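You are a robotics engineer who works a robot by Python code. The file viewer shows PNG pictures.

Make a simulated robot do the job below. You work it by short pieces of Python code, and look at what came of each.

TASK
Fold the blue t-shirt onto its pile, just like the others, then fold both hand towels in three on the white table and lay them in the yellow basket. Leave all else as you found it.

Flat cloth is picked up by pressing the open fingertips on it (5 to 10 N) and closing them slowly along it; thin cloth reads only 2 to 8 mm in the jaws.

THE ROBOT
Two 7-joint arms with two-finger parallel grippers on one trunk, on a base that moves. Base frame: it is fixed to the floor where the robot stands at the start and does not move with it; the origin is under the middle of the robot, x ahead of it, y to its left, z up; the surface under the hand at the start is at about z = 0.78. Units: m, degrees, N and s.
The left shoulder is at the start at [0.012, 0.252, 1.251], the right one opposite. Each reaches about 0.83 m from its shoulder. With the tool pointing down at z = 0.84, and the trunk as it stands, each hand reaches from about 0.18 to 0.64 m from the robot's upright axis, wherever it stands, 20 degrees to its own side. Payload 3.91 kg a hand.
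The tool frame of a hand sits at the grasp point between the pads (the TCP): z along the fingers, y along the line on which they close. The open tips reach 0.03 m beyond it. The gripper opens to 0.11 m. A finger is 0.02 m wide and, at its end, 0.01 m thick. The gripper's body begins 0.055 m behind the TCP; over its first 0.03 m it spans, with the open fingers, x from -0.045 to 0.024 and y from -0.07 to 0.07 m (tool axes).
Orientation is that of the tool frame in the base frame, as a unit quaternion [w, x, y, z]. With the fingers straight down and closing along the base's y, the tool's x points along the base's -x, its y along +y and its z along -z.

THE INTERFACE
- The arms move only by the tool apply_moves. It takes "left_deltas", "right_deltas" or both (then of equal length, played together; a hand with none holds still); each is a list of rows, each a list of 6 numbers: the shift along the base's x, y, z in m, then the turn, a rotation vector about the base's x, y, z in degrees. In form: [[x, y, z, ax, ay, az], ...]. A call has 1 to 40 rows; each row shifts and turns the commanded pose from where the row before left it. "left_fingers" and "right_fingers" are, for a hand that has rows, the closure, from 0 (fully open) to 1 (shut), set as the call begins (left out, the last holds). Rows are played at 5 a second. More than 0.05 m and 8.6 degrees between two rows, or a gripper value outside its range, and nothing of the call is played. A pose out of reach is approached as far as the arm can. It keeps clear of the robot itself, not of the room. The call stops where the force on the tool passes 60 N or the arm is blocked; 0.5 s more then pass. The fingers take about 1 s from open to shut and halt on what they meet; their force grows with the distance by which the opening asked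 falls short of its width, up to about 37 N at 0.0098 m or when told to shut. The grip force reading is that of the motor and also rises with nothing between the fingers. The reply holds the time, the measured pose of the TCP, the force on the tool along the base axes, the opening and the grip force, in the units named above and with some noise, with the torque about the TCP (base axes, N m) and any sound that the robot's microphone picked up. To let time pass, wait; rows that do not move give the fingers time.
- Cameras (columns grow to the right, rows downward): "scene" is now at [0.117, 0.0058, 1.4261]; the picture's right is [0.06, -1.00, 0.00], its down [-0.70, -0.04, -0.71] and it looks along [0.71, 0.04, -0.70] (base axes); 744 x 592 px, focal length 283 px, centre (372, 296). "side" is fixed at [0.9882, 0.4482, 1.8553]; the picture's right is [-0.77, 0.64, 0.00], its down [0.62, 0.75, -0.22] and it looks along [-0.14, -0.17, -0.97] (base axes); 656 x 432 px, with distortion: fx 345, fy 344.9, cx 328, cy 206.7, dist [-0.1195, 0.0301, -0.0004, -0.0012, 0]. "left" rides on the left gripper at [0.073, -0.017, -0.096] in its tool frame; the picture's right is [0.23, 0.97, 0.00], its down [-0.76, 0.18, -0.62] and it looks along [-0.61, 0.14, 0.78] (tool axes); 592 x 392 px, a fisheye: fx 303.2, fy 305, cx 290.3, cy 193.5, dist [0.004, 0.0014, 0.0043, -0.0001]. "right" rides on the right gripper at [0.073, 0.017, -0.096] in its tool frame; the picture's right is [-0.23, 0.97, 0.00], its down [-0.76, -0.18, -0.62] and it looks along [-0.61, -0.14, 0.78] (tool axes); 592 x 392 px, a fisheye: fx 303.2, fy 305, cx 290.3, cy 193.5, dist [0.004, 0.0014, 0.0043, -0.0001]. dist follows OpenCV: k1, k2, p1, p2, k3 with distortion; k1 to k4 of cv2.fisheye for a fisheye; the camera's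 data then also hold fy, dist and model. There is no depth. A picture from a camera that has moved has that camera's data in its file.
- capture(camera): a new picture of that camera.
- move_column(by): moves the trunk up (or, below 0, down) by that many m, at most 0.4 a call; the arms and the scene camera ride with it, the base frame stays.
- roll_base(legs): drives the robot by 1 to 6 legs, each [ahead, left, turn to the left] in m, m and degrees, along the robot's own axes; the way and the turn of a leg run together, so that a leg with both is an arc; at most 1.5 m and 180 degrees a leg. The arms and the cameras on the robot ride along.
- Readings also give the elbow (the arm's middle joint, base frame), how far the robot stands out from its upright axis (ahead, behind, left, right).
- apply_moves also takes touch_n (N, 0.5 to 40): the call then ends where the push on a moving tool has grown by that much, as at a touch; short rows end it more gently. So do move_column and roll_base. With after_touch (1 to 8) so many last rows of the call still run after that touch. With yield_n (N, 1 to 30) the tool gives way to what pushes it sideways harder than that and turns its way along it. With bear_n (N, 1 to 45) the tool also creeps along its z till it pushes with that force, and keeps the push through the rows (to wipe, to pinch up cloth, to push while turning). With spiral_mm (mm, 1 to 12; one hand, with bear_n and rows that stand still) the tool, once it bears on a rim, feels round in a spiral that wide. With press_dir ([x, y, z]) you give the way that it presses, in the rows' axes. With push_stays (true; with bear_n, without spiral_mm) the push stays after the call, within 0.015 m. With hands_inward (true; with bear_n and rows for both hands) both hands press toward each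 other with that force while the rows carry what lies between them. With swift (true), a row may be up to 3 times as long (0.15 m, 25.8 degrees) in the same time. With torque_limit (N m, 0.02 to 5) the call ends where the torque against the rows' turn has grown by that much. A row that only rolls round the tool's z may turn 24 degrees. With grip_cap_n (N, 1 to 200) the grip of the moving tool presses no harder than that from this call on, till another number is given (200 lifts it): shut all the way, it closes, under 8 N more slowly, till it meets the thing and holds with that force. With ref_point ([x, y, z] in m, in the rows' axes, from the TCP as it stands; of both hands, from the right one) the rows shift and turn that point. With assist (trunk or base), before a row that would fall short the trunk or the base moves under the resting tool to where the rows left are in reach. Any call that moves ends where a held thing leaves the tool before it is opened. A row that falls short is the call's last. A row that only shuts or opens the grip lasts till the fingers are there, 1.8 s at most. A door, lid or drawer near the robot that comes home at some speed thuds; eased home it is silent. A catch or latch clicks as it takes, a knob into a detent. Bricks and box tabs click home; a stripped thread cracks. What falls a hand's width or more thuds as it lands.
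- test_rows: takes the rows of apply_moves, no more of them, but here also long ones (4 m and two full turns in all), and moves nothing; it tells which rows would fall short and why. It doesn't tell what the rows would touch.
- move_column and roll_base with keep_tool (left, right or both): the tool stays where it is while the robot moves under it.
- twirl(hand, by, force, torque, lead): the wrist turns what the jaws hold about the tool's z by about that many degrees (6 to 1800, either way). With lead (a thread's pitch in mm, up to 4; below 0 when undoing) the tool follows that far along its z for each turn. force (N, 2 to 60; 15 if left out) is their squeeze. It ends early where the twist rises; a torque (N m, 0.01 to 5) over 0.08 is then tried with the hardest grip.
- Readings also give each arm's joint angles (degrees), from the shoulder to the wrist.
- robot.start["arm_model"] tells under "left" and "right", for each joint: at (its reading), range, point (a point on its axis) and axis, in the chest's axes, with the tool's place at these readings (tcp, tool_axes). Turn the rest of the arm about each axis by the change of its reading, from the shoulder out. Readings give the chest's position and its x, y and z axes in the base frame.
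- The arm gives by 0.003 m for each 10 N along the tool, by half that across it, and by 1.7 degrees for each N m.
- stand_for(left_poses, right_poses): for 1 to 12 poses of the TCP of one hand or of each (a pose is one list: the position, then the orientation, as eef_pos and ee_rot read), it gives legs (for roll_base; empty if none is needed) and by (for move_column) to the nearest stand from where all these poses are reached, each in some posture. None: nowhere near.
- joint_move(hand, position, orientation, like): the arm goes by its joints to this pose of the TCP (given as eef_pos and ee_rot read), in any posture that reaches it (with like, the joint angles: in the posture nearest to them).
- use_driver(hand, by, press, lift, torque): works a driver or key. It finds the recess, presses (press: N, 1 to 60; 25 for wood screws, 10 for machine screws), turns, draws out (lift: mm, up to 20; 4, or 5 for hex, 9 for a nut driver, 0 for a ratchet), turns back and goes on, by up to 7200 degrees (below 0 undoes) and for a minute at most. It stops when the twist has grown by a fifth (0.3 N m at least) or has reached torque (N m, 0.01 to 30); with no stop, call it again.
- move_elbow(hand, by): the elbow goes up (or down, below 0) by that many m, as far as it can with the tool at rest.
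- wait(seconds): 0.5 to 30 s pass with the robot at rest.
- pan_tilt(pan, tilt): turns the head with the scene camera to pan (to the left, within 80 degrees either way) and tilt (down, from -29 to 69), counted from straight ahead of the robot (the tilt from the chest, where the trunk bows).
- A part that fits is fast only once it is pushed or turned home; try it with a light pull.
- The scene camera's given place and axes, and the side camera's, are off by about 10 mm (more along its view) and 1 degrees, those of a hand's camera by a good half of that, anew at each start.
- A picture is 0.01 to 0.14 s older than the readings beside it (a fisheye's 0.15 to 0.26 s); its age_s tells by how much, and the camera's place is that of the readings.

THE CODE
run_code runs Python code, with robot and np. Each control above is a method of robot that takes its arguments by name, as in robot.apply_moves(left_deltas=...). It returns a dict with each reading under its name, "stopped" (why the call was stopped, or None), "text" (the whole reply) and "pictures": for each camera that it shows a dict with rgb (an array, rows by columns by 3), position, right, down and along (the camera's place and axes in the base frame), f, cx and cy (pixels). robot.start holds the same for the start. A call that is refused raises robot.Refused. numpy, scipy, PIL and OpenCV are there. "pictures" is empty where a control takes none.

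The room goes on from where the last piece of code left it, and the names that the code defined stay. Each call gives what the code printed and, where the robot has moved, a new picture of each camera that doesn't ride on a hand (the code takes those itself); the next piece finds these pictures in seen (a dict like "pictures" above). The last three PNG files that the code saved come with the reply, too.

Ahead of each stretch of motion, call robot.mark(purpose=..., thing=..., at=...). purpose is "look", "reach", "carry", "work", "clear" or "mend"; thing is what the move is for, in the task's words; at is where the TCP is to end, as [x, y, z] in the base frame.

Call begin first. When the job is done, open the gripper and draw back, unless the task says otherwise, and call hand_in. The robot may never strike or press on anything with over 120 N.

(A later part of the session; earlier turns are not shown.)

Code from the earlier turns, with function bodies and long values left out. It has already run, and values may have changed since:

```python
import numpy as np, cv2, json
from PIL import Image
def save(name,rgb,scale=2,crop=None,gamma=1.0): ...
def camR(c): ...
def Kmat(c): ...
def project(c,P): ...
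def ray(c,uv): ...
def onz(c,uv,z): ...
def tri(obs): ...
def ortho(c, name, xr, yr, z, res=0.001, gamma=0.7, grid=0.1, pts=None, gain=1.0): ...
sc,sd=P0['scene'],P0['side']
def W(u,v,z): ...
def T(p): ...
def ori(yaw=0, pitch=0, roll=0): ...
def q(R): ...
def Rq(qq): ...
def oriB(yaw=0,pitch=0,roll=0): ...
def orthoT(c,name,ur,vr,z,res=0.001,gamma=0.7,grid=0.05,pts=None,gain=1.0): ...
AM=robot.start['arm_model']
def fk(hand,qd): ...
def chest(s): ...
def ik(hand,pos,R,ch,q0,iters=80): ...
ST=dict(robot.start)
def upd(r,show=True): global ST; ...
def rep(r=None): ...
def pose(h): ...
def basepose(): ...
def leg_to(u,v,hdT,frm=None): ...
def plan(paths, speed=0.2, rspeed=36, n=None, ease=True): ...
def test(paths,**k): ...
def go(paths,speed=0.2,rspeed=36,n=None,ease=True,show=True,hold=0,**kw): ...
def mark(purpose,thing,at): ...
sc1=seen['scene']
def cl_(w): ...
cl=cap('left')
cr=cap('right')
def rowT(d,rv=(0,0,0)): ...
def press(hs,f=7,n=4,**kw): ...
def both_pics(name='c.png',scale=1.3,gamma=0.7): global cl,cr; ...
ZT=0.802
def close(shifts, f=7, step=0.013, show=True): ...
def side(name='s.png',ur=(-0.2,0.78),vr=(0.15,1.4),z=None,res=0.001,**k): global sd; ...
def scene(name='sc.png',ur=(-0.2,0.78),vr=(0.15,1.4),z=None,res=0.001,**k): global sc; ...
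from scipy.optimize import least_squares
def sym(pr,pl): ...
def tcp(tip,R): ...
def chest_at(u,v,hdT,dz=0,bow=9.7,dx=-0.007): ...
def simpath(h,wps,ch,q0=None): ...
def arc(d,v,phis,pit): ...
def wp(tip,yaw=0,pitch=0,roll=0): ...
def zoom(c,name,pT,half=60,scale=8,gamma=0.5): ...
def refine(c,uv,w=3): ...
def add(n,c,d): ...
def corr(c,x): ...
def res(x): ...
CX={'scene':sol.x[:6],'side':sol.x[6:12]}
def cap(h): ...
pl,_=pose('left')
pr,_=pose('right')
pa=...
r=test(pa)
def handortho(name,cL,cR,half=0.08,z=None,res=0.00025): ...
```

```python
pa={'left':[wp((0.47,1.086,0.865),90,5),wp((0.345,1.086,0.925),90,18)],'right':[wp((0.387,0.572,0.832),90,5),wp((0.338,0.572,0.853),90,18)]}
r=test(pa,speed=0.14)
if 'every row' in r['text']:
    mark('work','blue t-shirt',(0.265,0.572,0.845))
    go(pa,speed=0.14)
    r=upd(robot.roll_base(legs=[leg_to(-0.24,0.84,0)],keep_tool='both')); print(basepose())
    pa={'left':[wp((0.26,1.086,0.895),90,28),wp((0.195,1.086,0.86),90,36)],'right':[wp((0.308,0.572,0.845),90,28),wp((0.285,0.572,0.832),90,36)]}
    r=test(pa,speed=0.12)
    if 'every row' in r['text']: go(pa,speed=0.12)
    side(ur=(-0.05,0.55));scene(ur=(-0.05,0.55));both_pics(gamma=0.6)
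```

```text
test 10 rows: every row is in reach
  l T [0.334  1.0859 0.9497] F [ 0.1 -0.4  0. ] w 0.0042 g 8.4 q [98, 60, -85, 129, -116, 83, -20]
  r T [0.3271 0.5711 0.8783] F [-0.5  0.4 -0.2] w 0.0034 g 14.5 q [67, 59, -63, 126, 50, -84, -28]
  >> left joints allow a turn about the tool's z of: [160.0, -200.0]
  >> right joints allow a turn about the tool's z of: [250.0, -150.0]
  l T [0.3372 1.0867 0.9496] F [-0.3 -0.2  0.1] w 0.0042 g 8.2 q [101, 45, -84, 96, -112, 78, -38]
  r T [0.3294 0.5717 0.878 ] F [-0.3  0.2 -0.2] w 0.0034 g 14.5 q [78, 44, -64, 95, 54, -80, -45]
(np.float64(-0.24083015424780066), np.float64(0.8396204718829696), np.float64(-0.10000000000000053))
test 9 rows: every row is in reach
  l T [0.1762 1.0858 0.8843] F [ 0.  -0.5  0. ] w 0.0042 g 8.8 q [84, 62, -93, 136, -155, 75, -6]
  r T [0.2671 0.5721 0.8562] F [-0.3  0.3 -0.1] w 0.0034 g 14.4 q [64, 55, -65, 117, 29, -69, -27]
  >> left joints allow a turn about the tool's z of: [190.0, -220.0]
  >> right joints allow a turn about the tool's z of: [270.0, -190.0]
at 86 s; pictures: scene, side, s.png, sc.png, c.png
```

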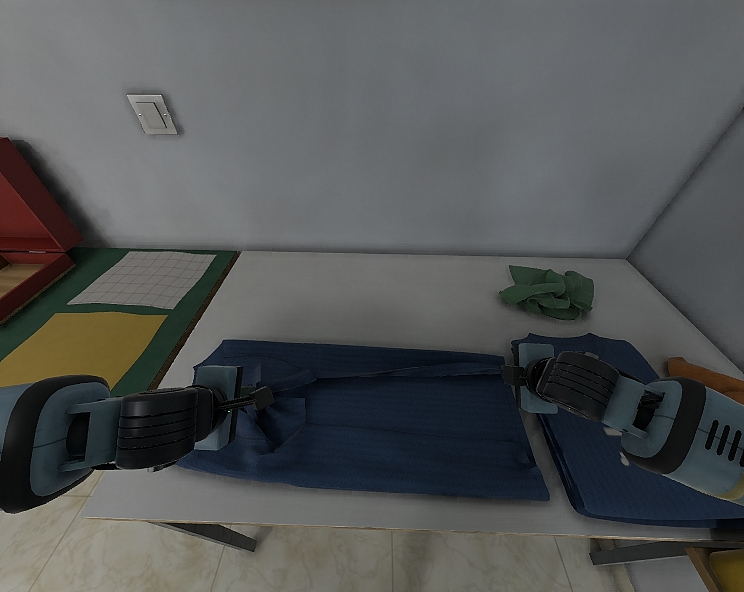

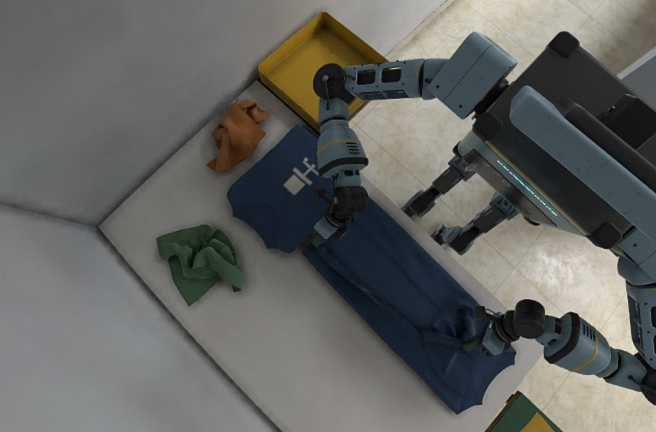

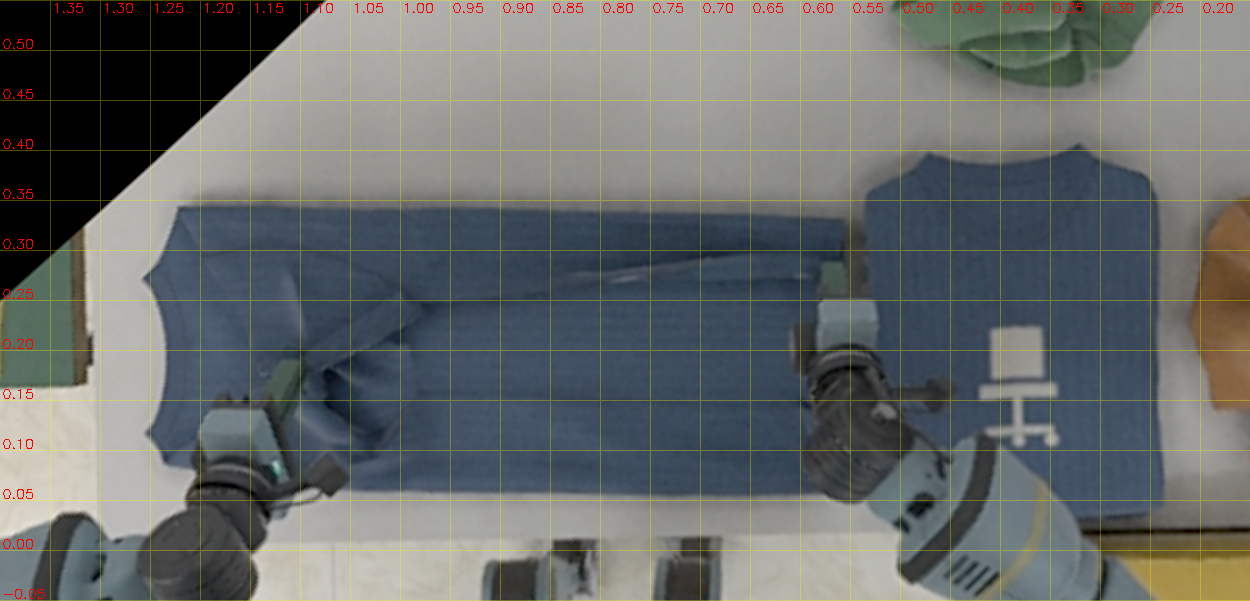

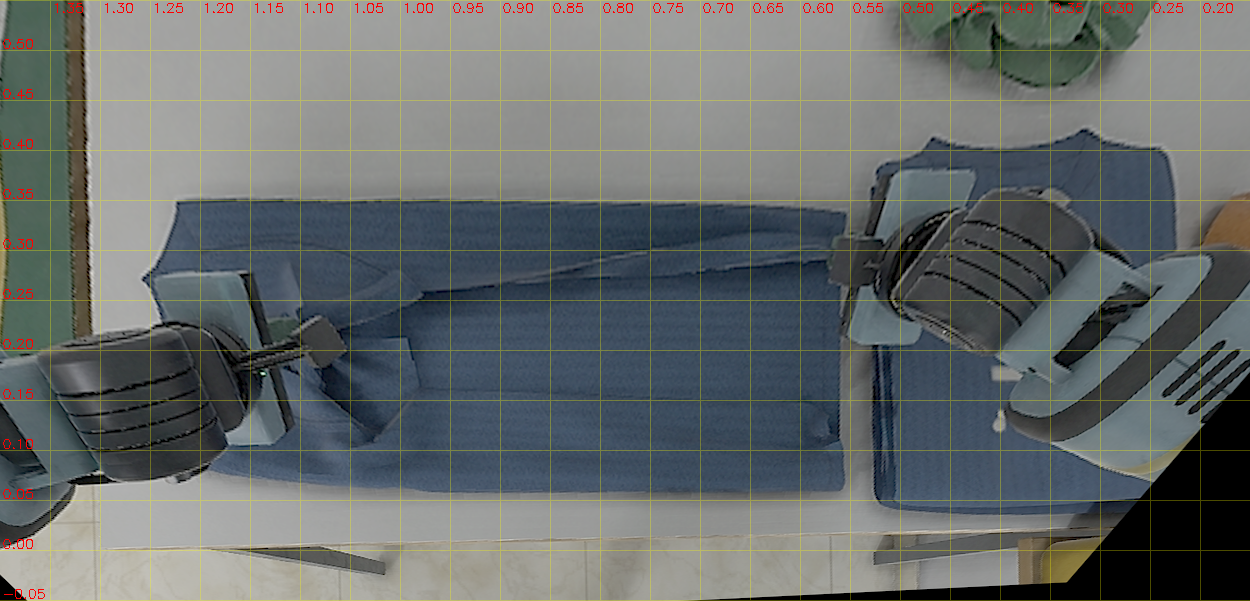

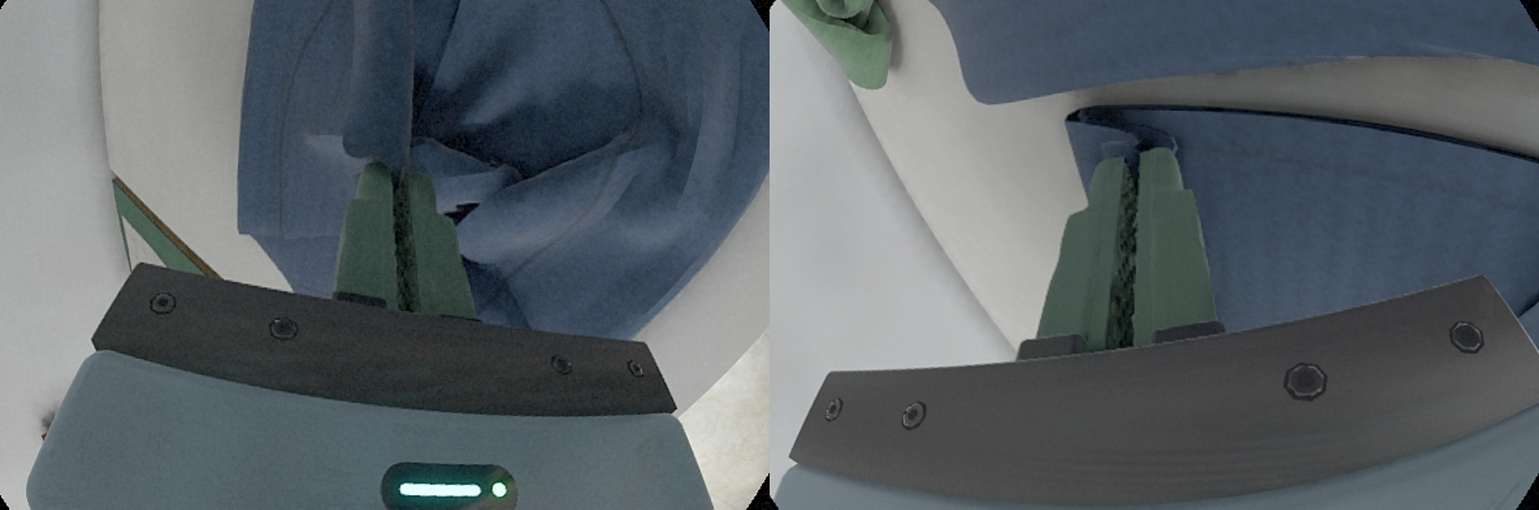

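```python
pa={'left':[wp((0.165,1.086,0.826),90,36)],'right':[wp((0.276,0.573,0.82),90,42)]}
r=test(pa,speed=0.08)
if 'every row' in r['text']:
    go(pa,speed=0.08)
    side('a.png',ur=(-0.05,0.45))
pa={'left':[wp((0.135,1.086,0.84),90,28),wp((0.12,1.08,0.885),90,15)],
    'right':[wp((0.24,0.573,0.832),90,36),wp((0.20,0.575,0.885),70,15)]}
r=test(pa,speed=0.15,rspeed=40)
```

```text
test 4 rows: every row is in reach
  l T [0.1478 1.0859 0.8505] F [ 0.2 -0.6  0.8] w 0.0042 g 8.2 q [80, 63, -98, 137, -164, 74, -1]
  r T [0.2557 0.5726 0.842 ] F [-0.3  0.3 -0.1] w 0.0034 g 13.9 q [59, 56, -66, 119, 17, -66, -22]
  >> left joints allow a turn about the tool's z of: [180.0, -180.0]
  >> right joints allow a turn about the tool's z of: [250.0, -200.0]
test 6 rows: every row is in reach
at 89 s; pictures: scene, side, a.png
```

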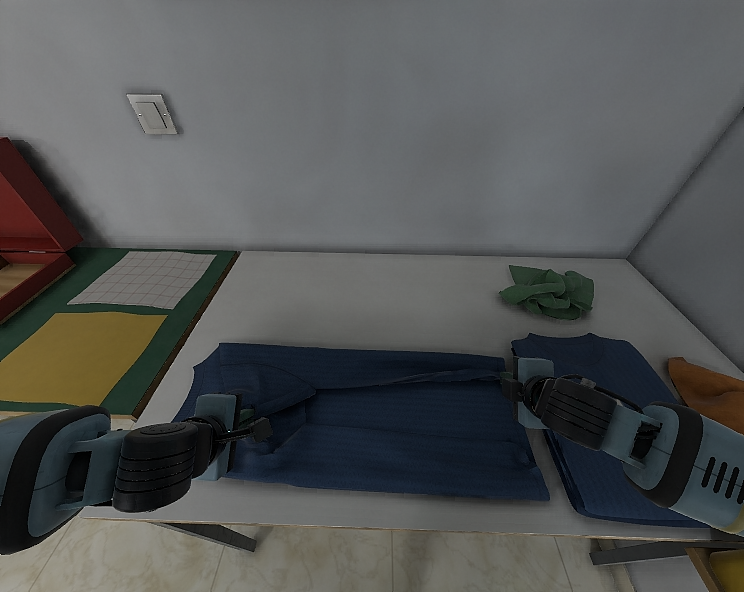

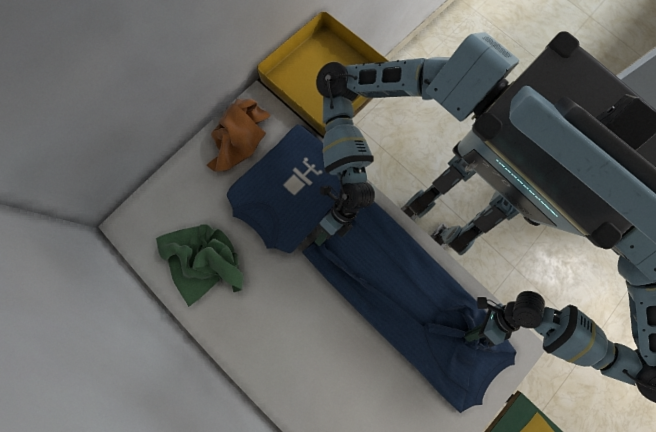

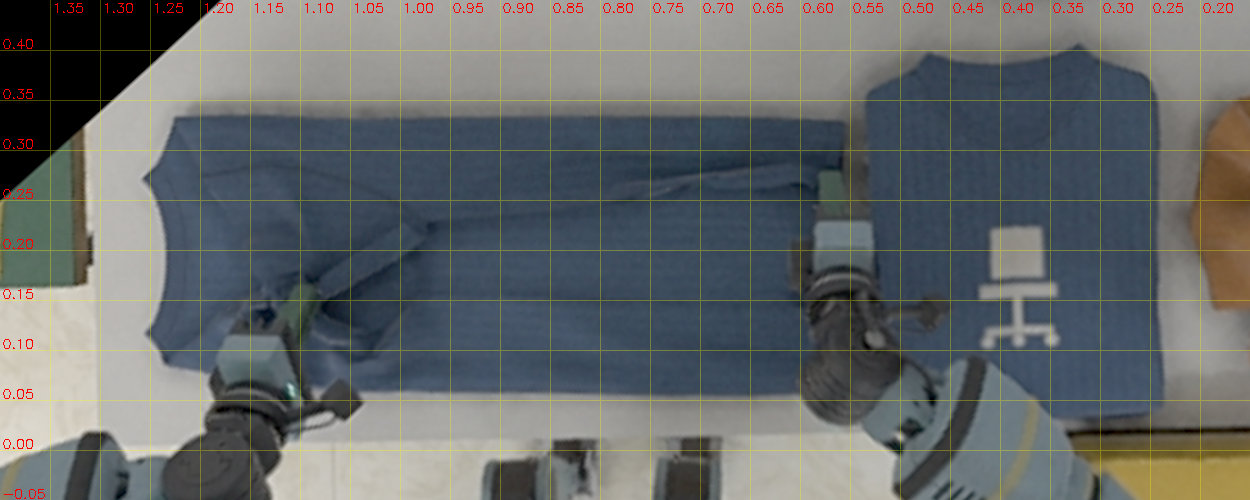

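```python
mark('clear','blue t-shirt',(0.19,0.575,0.97))
upd(robot.apply_moves(left_deltas=[[0]*6]*2,right_deltas=[[0]*6]*2,left_fingers=cl_(0.02),right_fingers=cl_(0.02)),False)
go(pa,speed=0.15,rspeed=40,show=False)
r=upd(robot.move_column(by=0.06)); print(ST['chest position'],ST['chest axes'],ST['trunk travel left (down, up)'])
side(ur=(-0.05,0.45));scene(ur=(-0.05,0.45));both_pics(gamma=0.55)
```

```text
l T [0.1119 1.08   0.9724] F [-0.1 -0.2  0.5] w 0.0201 g 0.0 q [61, 58, -67, 134, -125, 90, -20]
  r T [0.1919 0.5756 0.9723] F [-0.1  0.1  0.1] w 0.0205 g 0.0 q [54, 51, -51, 118, 54, -94, -16]
[0.3938, 0.5464, 1.2551] [[0.9804, 0.1079, -0.165], [-0.1094, 0.994, 0.0], [0.164, 0.0181, 0.9863]] [-0.504, 0.01]
at 98 s; pictures: scene, side, s.png, sc.png, c.png
```

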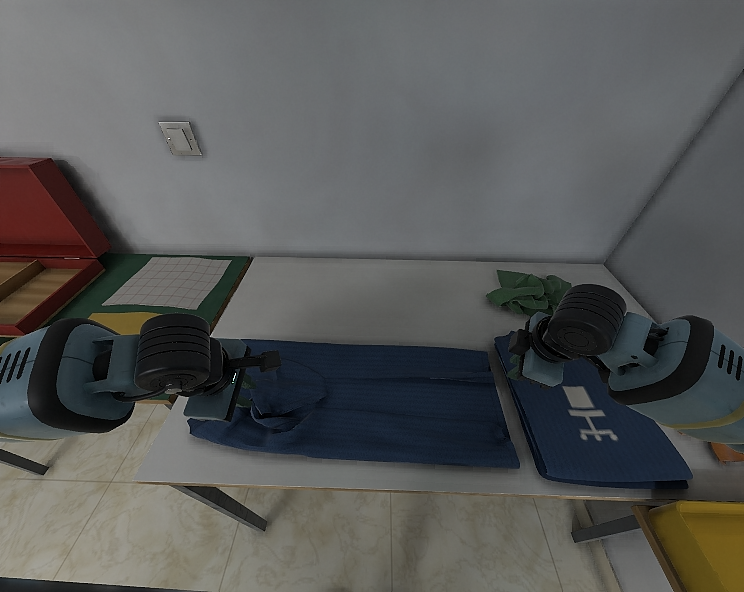

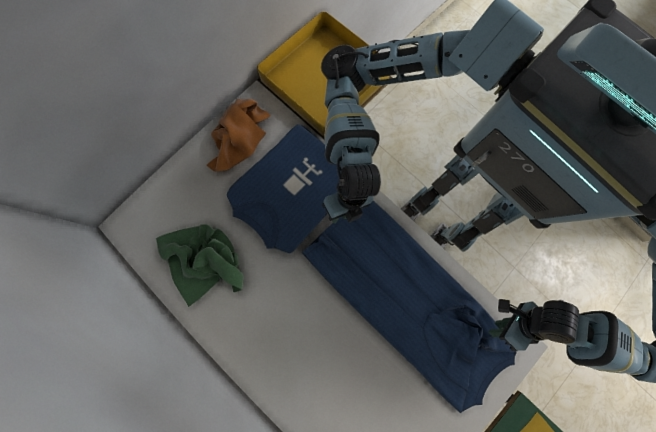

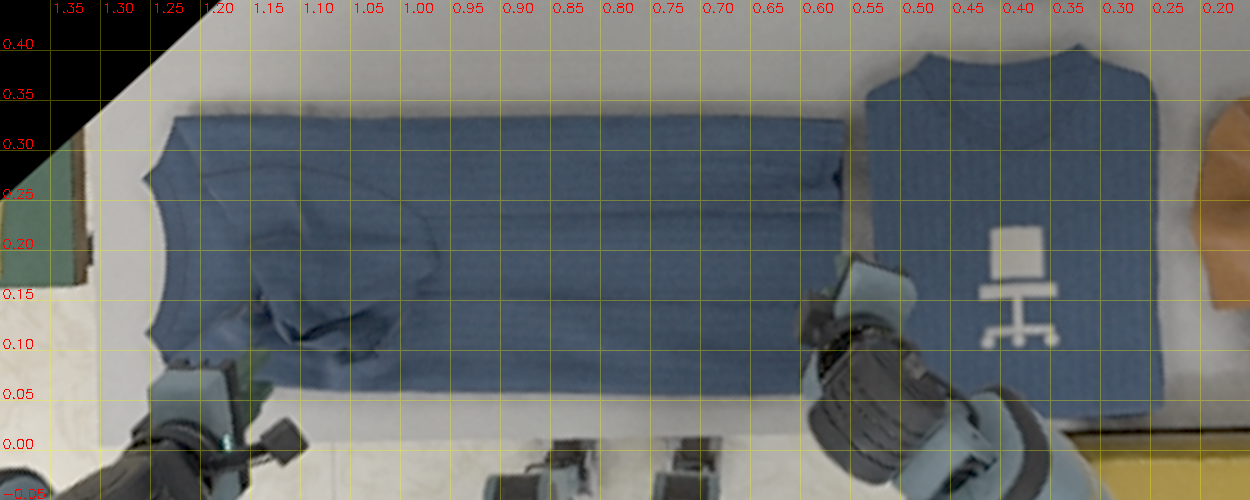

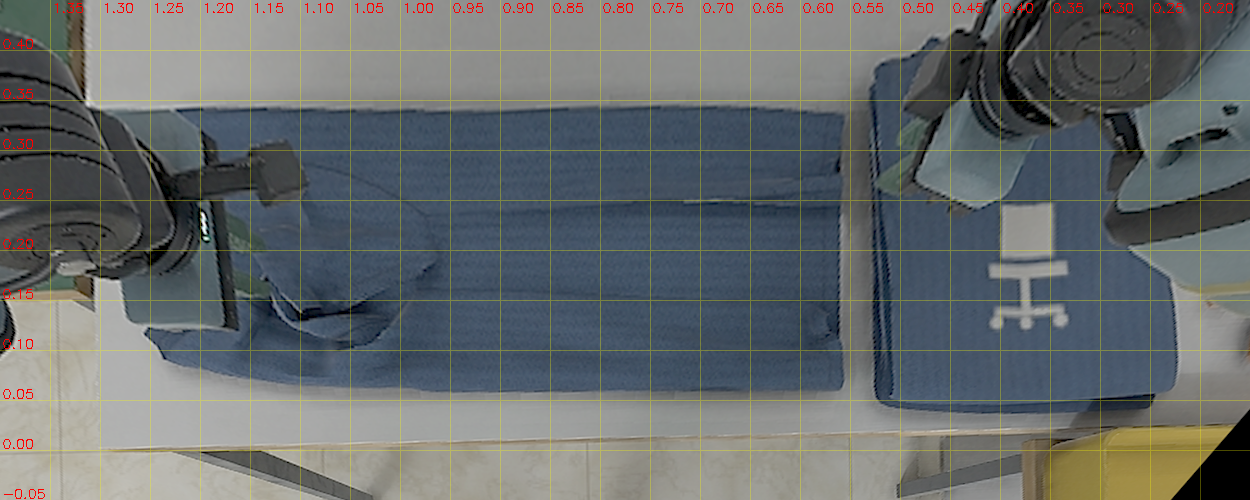

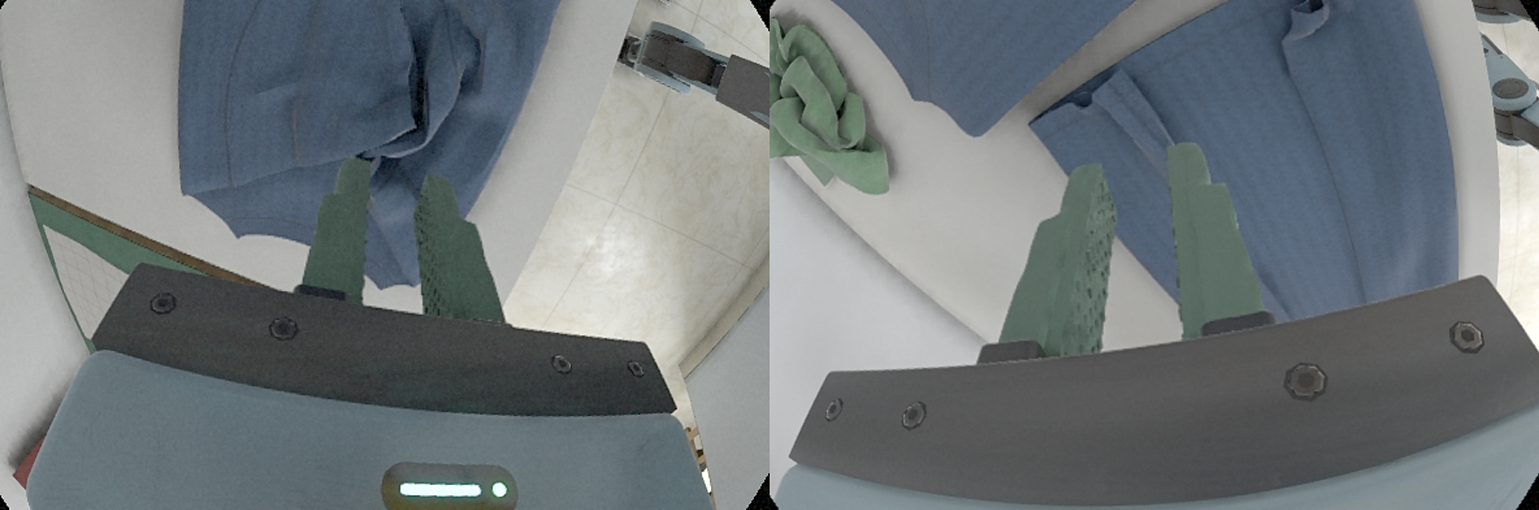

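```python
QL=[90,50,-100,110,-100,75,-100];QR=[70,45,-70,100,65,-85,50]
def feas(h,p,R,ch,q0=None):
    qd,e,ea,el=ik(h,W(*p),R,ch,q0 if q0 is not None else (QL if h=='left' else QR),iters=60)
    lo,hi=np.array(AM[h]['range']).T; mg=np.minimum(qd-lo,hi-qd); mg[3]=min(qd[3]-15,144-qd[3])
    return (e<0.002 and ea<1 and mg.min()>3),qd,T(el)
for hd in (0,-15,-30,-45):
  for ur in (-0.15,-0.22):
    print('hd',hd,'u',ur)
    for nm,hh,ro in (('start',0.002,0),('apex',0.17,-15),('end',0.04,-35)):
        s=''
        for dy in np.arange(-0.4,0.21,0.05):
            ch=chest_at(ur,0.8-dy,hd)
            a=feas('left',*wp((0.305,0.8,ZT+hh),0,0,ro),ch)[0];b=feas('right',*wp((0.08,0.8,ZT+hh),0,0,ro),ch)[0]
            if a and b: s+=' %.2f'%dy
        print('   ',nm,s)
```

```text
hd 0 u -0.15
    start  -0.10 -0.05 -0.00 0.05 0.10 0.15
    apex  -0.15 -0.10 -0.05 -0.00 0.05 0.10
    end  -0.25 -0.20 -0.15 -0.10 -0.05 -0.00
hd 0 u -0.22
    start  -0.05 -0.00 0.05 0.10 0.15
    apex  -0.15 -0.10 -0.05 -0.00 0.05 0.10
    end  -0.15 -0.10 -0.05 -0.00
hd -15 u -0.15
    start  -0.20 -0.15 -0.10 -0.05 -0.00 0.05 0.10
    apex  -0.30 -0.25 -0.20 -0.15 -0.10 -0.05 -0.00 0.05
    end  -0.30 -0.25 -0.20 -0.15 -0.10 -0.05
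hd -15 u -0.22
    start  -0.15 -0.10 -0.05 -0.00 0.05 0.10
    apex  -0.25 -0.20 -0.15 -0.10 -0.05 -0.00 0.05
    end  -0.25 -0.20 -0.15 -0.10 -0.05
hd -30 u -0.15
    start  -0.25 -0.20 -0.15 -0.10 -0.05 -0.00 0.05
    apex  -0.35 -0.30 -0.25 -0.20 -0.15 -0.10 -0.05
    end  -0.40 -0.35 -0.30 -0.25 -0.20 -0.15 -0.10
hd -30 u -0.22
    start  -0.20 -0.15 -0.10 -0.05 -0.00 0.05
    apex  -0.35 -0.30 -0.25 -0.20 -0.15 -0.10 -0.05
    end  -0.35 -0.30 -0.25 -0.20 -0.15 -0.10
hd -45 u -0.15
    start  -0.35 -0.30 -0.25 -0.20 -0.15 -0.10 -0.05 -0.00
    apex  -0.40 -0.35 -0.30 -0.25 -0.20 -0.15 -0.10
    end  -0.40 -0.35 -0.30 -0.25 -0.20 -0.15
hd -45 u -0.22
    start  -0.30 -0.25 -0.20 -0.15 -0.10 -0.05
    apex  -0.40 -0.35 -0.30 -0.25 -0.20 -0.15 -0.10
    end  -0.40 -0.35 -0.30 -0.25 -0.20
at 98 s; pictures: none, as the robot has not moved
```

```python
s1=corr(sc1,CX['scene'])
print('legs',T(onz(s1,[(272,502),(265,458),(570,514),(65,447)],0.0)))
print('legs now',T(onz(sc,[(263,530),(575,537),(44,471)],0.0)))
ch=chest_at(-0.19,0.765,-18)
simpath('left',[wp((0.305,0.583,ZT)),wp((0.305,0.62,ZT+0.21),0,0,-10),wp((0.305,0.72,ZT+0.04),0,0,-35)],ch,QL)
simpath('right',[wp((0.082,0.583,ZT)),wp((0.082,0.62,ZT+0.21),0,0,-10),wp((0.082,0.72,ZT+0.04),0,0,-35)],ch,QR)
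```

```text
legs [[0.028  1.2708 0.    ]
 [0.1877 1.3542 0.    ]
 [0.0624 0.0527 0.    ]
 [0.1756 2.2937 0.    ]]
legs now [[0.0246 1.2662 0.    ]
 [0.0636 0.0526 0.    ]
 [0.1752 2.29   0.    ]]
   l [0.305 0.583 0.832] [  78.   -8.  -96.   38. -101.   71. -113.] err 0.000 0.0 [0.16 0.84 1.13]
   l [0.305 0.625 1.042] [100.  16. -94.  79. -87.  76. -99.] err 0.000 0.0 [0.23 0.96 1.25]
   l [0.305 0.737 0.867] [  68.   41.  -84.   91.  -99.   44. -118.] err 0.000 0.0 [0.18 1.11 1.11]
   r [0.082 0.583 0.832] [ 67.  29. -95. 111.  55. -82.  68.] err 0.000 0.0 [-0.05  0.31  1.08]
   r [0.082 0.625 1.042] [ 111.   15. -104.  122.   93.  -85.   87.] err 0.000 0.0 [0.03 0.36 1.31]
   r [0.082 0.737 0.867] [  80.  -19. -115.   82.   74. -105.   91.] err 0.000 0.0 [0.06 0.56 1.14]
at 98 s; pictures: none, as the robot has not moved
```

```python
mark('reach','blue t-shirt',(0.082,0.583,0.835))
upd(robot.roll_base(legs=[leg_to(-0.205,0.75,-18)]),False); print(basepose())
pa={'left':[((0.305,0.583,0.855),ori())],'right':[((0.083,0.583,0.885),ori())]}
pa={'left':[((0.29,0.68,0.92),ori(25)),((0.305,0.583,0.852),ori())],'right':[((0.09,0.54,0.915),ori(15)),((0.083,0.583,0.852),ori())]}
r=test(pa)
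if 'every row' in r['text']:
    go(pa,left_fingers=cl_(0.04),right_fingers=cl_(0.04),hold=1)
    both_pics(gamma=0.55); handortho('a.png',pose('left')[0],pose('right')[0],z=0.805)
```

```text
(np.float64(-0.20412324624383552), np.float64(0.74510331521399), np.float64(-18.0))
test 12 rows: every row is in reach
  l T [0.3044 0.5834 0.8515] F [-0.2 -0.1  0.1] w 0.0403 g 0.1 q [75, -3, -83, 44, -114, 78, -114]
  r T [0.0825 0.5833 0.8522] F [-0.1  0.4  0.1] w 0.0407 g 0.1 q [50, 23, -72, 110, 46, -98, 57]
  >> left joints allow a turn about the tool's z of: [60.0, -300.0]
  >> right joints allow a turn about the tool's z of: [140.0, -250.0]
at 103 s; pictures: scene, side, c.png, a.png
```

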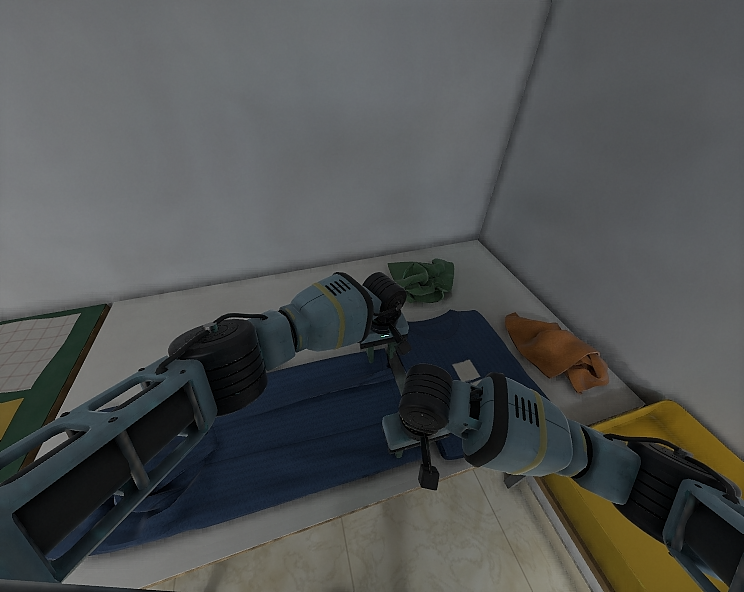

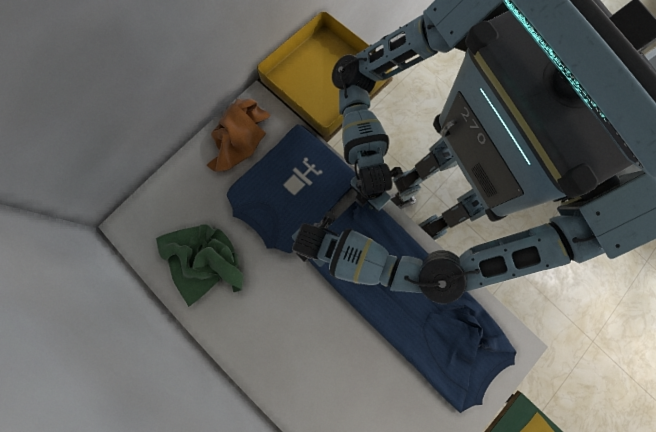

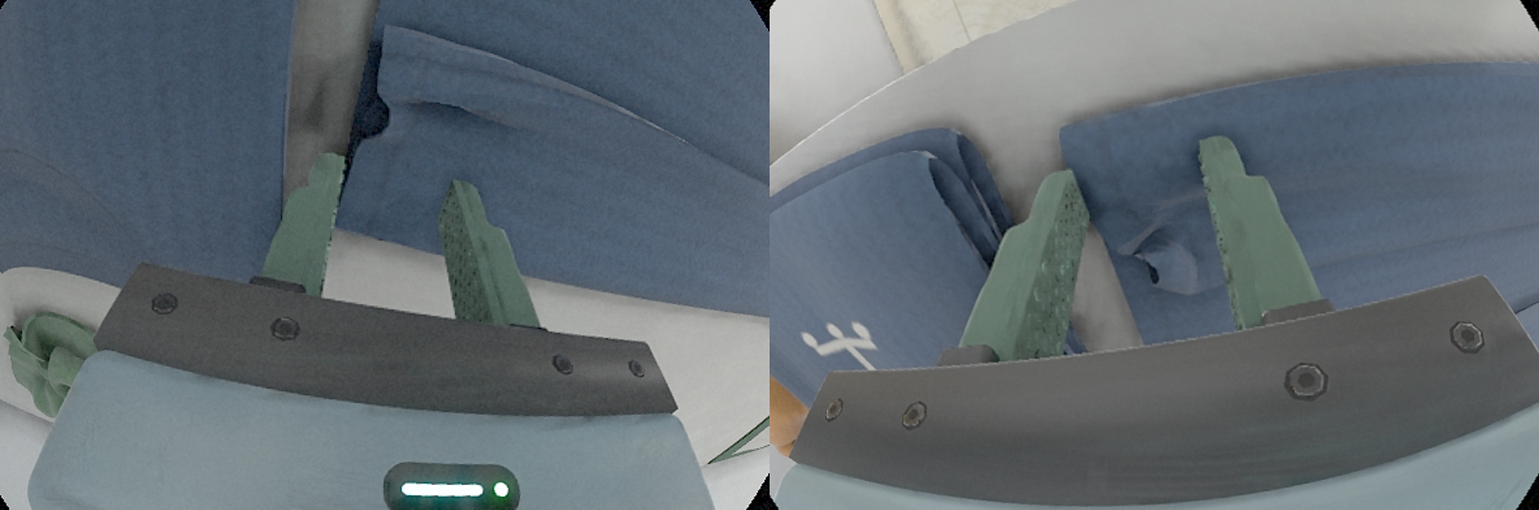

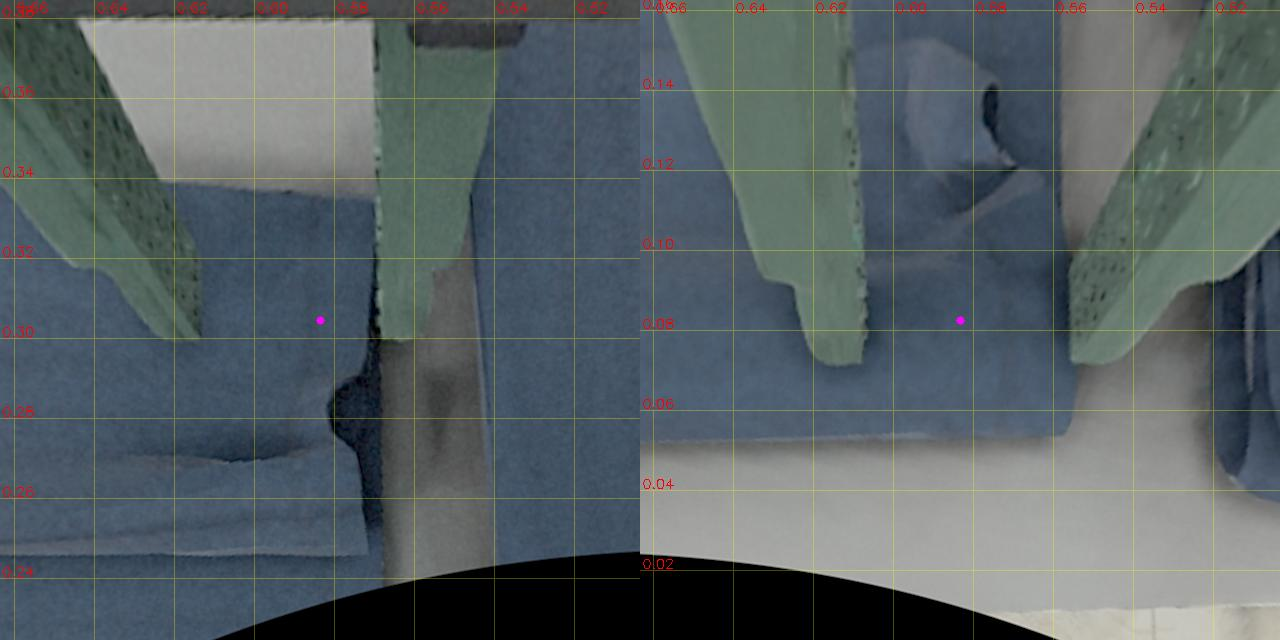

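```python
def toolcam(h):
    c=robot.start['pictures'][h]; p=np.array(robot.start[h+'_eef_pos']); R=Rq(robot.start[h+'_ee_rot']).as_matrix()
    c2=dict(c); c2['position']=R.T@(np.array(c['position'])-p)
    for k in('right','down','along'): c2[k]=R.T@np.array(c[k])
    return c2
ob={'left':[((.01,-.0549,.03),(194,109)),((.01,.0549,.03),(410,153.5)),((.01,-.02015,.03),(265.4,120)),((.01,.02015,.03),(350,138.5))],
    'right':[((.01,-.0549,.03),(163.5,149.5)),((.01,.0549,.03),(411.5,95)),((.01,-.02035,.03),(231.5,130.8)),((.01,.02035,.03),(330.8,107.7))]}
for h in ob:
    c=toolcam(h); P=[o[0] for o in ob[h]]; uv=np.array([o[1] for o in ob[h]])
    s=least_squares(lambda x:np.r_[(project(corr(c,x),P)-uv).ravel()/1.0,x/np.array([.006,.006,.009,.01,.01,.01])],np.zeros(6))
    print(h,s.x,s.fun.round(1)); CX[h]=s.x
go({'left':[((0.306,0.589,0.842),ori())],'right':[((0.083,0.583,0.842),ori())]},speed=0.1,show=False)
press(['left','right'],n=3)
close({'left':(0,0.015,0),'right':(0,0.015,0)},step=0.014)
both_pics(gamma=0.55)
```

```text
left [-0.005   0.001  -0.0011  0.0007  0.0035 -0.0036] [-0.4 -0.7  0.4  0.1  1.   0.9 -1.1 -0.2 -0.8  0.2 -0.1  0.1  0.3 -0.4]
right [ 0.0004  0.0026  0.0191  0.0012  0.0014 -0.0044] [-0.7 -0.2  0.3 -0.4  1.4 -0.5 -1.1  1.   0.1  0.4  2.1  0.1  0.1 -0.4]
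  l T [0.3062 0.5885 0.836 ] F [-0.8  0.1  6.8] w 0.0403 g 0.1 q [74, -3, -83, 42, -114, 76, -116]
  r T [0.0836 0.5832 0.8363] F [ 1.  -0.1  4.2] w 0.0407 g 0.4 q [49, 23, -73, 107, 45, -97, 56]
  >> left joints allow a turn about the tool's z of: [50.0, -300.0]
  >> right joints allow a turn about the tool's z of: [150.0, -250.0]
1 105.9 [(0.027, 6.6, 0.8359), (0.0255, 5.5, 0.8357)] None
2 106.9 [(0.0148, 6.5, 0.8363), (0.0137, 5.5, 0.8357)] None
3 107.9 [(0.0072, 8.2, 0.8365), (0.0068, 7.9, 0.8355)] None
  l T [0.306  0.6022 0.8365] F [-0.7 -1.9  8.2] w 0.0072 g 33.6 q [73, 0, -83, 48, -114, 77, -114]
  r T [0.0839 0.5979 0.8355] F [ 0.2 -1.6  7.9] w 0.0068 g 12.2 q [49, 21, -74, 106, 44, -97, 57]
  >> left joints allow a turn about the tool's z of: [60.0, -300.0]
  >> right joints allow a turn about the tool's z of: [150.0, -250.0]
at 108 s; pictures: scene, side, c.png
```

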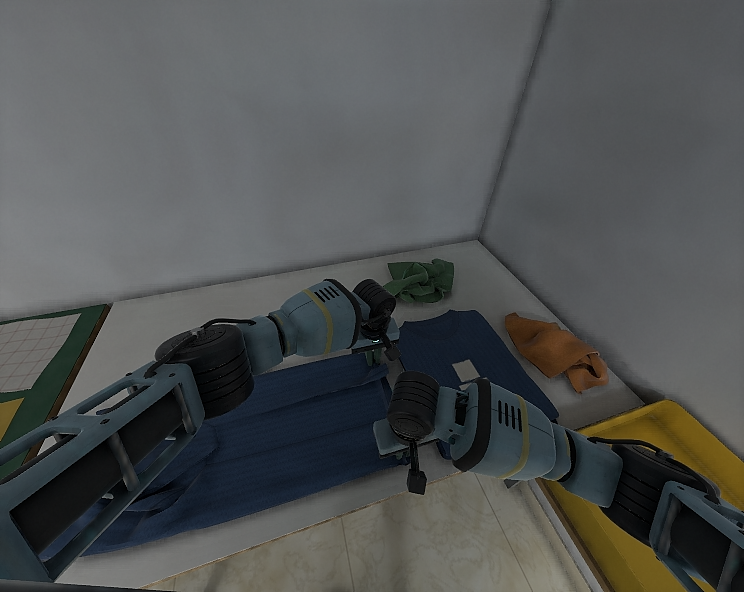

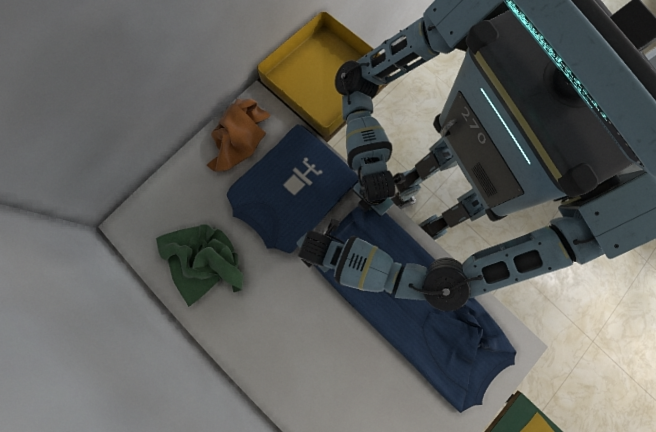

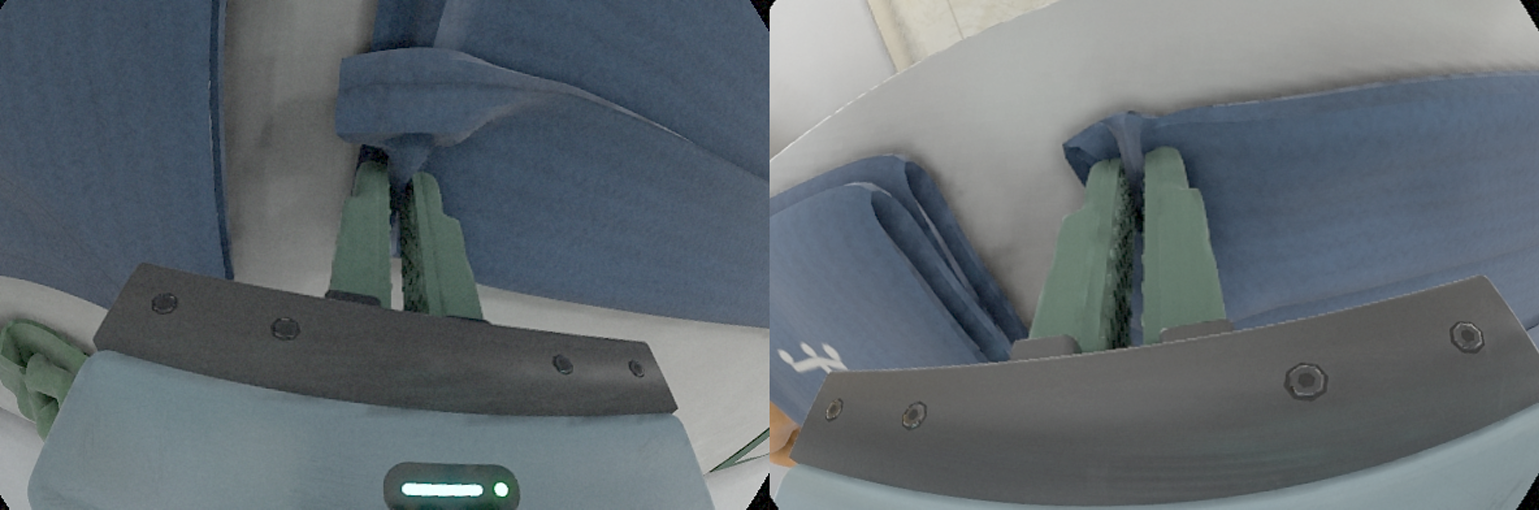

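```python
pa={'left':[wp((0.306,0.625,ZT+0.08),0,0,-4),wp((0.306,0.635,ZT+0.21),0,0,-10)],'right':[wp((0.083,0.62,ZT+0.08),0,0,-4),wp((0.083,0.63,ZT+0.21),0,0,-10)]}
r=test(pa,speed=0.15)
if 'every row' in r['text']:
    mark('work','blue t-shirt',(0.083,1.10,0.87))
    go(pa,speed=0.15)
    side(ur=(-0.05,0.45));scene(ur=(-0.05,0.45));both_pics(gamma=0.55)
```

```text
test 9 rows: every row is in reach
  l T [0.3064 0.6419 1.0377] F [-0.9  0.  -0.5] w 0.0072 g 33.8 q [85, 19, -72, 82, -103, 91, -103]
  r T [0.0827 0.6353 1.0391] F [ 0.4  0.2 -0.5] w 0.0061 g 10.6 q [96, 12, -91, 116, 86, -99, 86]
  >> left joints allow a turn about the tool's z of: [70.0, -290.0]
  >> right joints allow a turn about the tool's z of: [80.0, -250.0]
at 111 s; pictures: scene, side, s.png, sc.png, c.png
```

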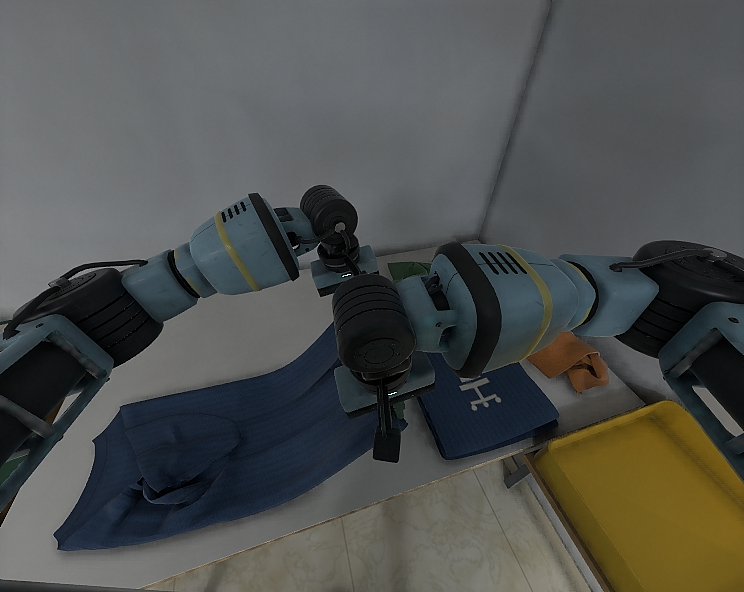

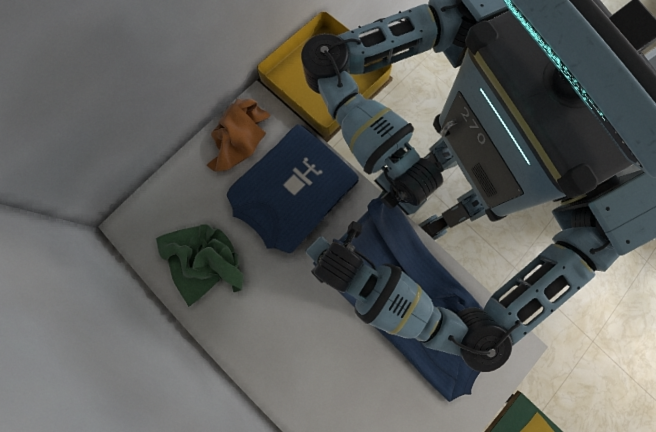

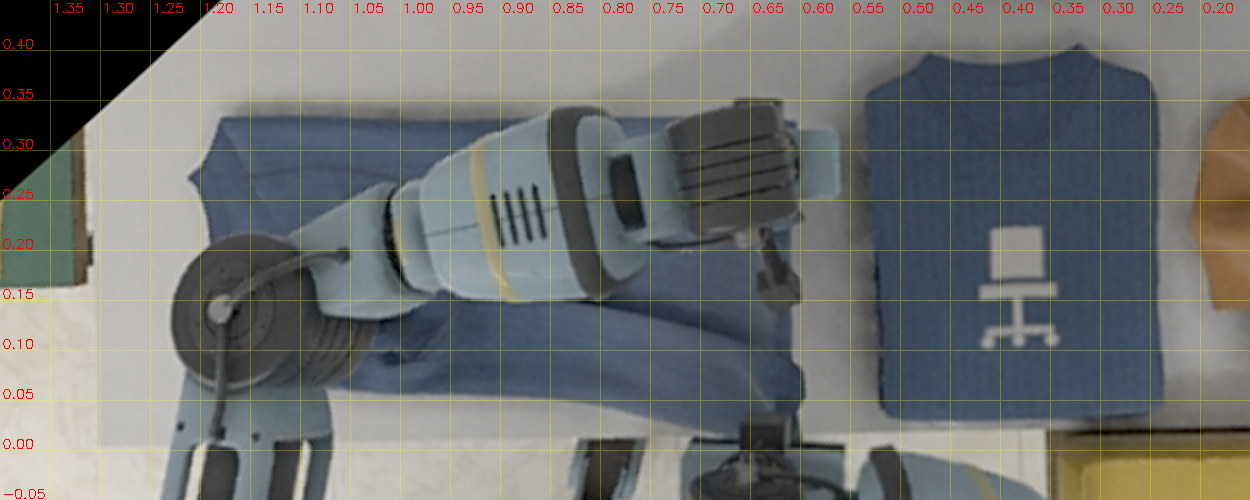

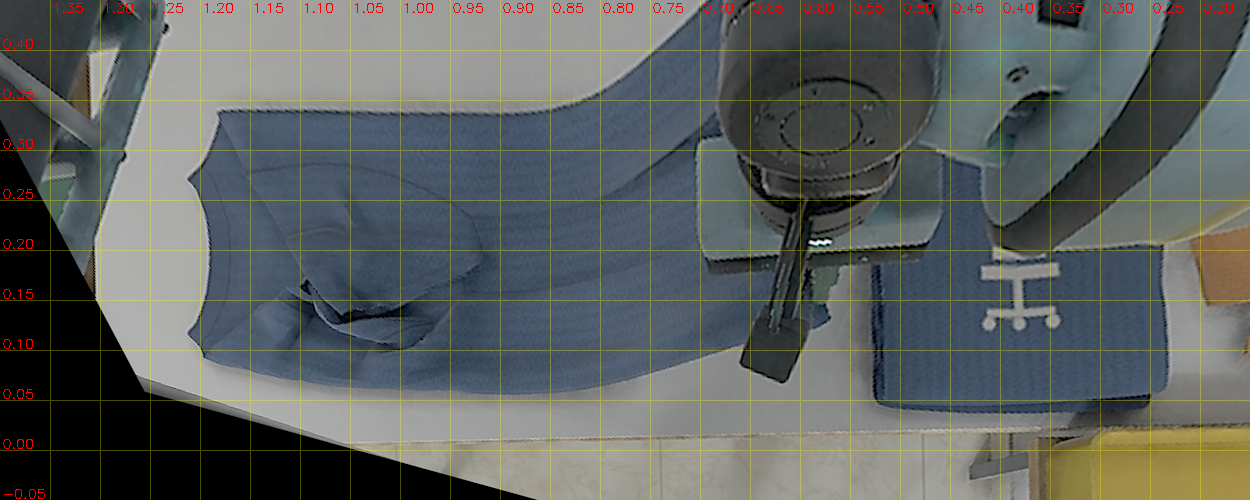

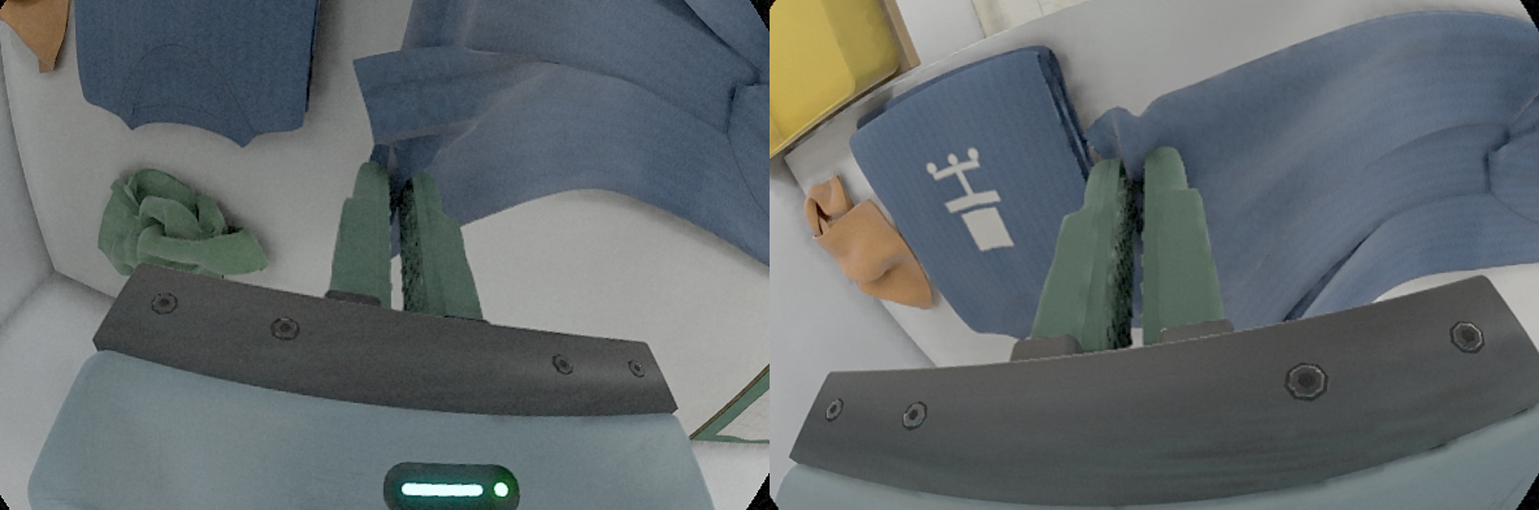

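```python
u0,v0,h0=basepose()
upd(robot.roll_base(legs=[leg_to(u0,v0+0.385,h0)])); print(basepose())
side('a.png',ur=(-0.05,0.45))
upd(robot.roll_base(legs=[leg_to(-0.2,1.175,-3)],keep_tool='both')); print(basepose())
side(ur=(-0.05,0.45));scene(ur=(-0.05,0.45))
```

```text
STOPPED: stopped in leg 1: the robot was blocked (the scanner: something stands in the base's way); the commanded pose is now the measured one
  l T [0.3077 0.9754 1.0379] F [-0.9 -0.1 -0.3] w 0.0072 g 34.1 q [85, 19, -72, 82, -103, 91, -103]
  r T [0.0843 0.9693 1.0395] F [0.2 0.2 0. ] w 0.0061 g 10.6 q [96, 12, -91, 116, 86, -99, 86]
  >> stops so far: 1
  >> stopped in leg 1: the robot was blocked (the scanner: something stands in the base's way); the commanded pose is now the measured one
(np.float64(-0.2037760965276036), np.float64(1.0816342045645435), np.float64(-18.3))
STOPPED: stopped in leg 1: the robot was blocked (the scanner: something stands in the base's way); the commanded pose is now the measured one
  l T [0.3077 0.9754 1.0379] F [-0.8 -0.2 -0.3] w 0.0072 g 34.0 q [85, 19, -72, 82, -103, 91, -103]
  r T [0.0843 0.9693 1.0395] F [0.2 0.3 0.1] w 0.0061 g 11.0 q [96, 12, -91, 116, 86, -99, 86]
  >> stops so far: 2
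  >> stopped in leg 1: the robot was blocked (the scanner: something stands in the base's way); the commanded pose is now the measured one
(np.float64(-0.2037760965276036), np.float64(1.0816342045645435), np.float64(-18.3))
at 120 s; pictures: scene, side, a.png, s.png, sc.png
```

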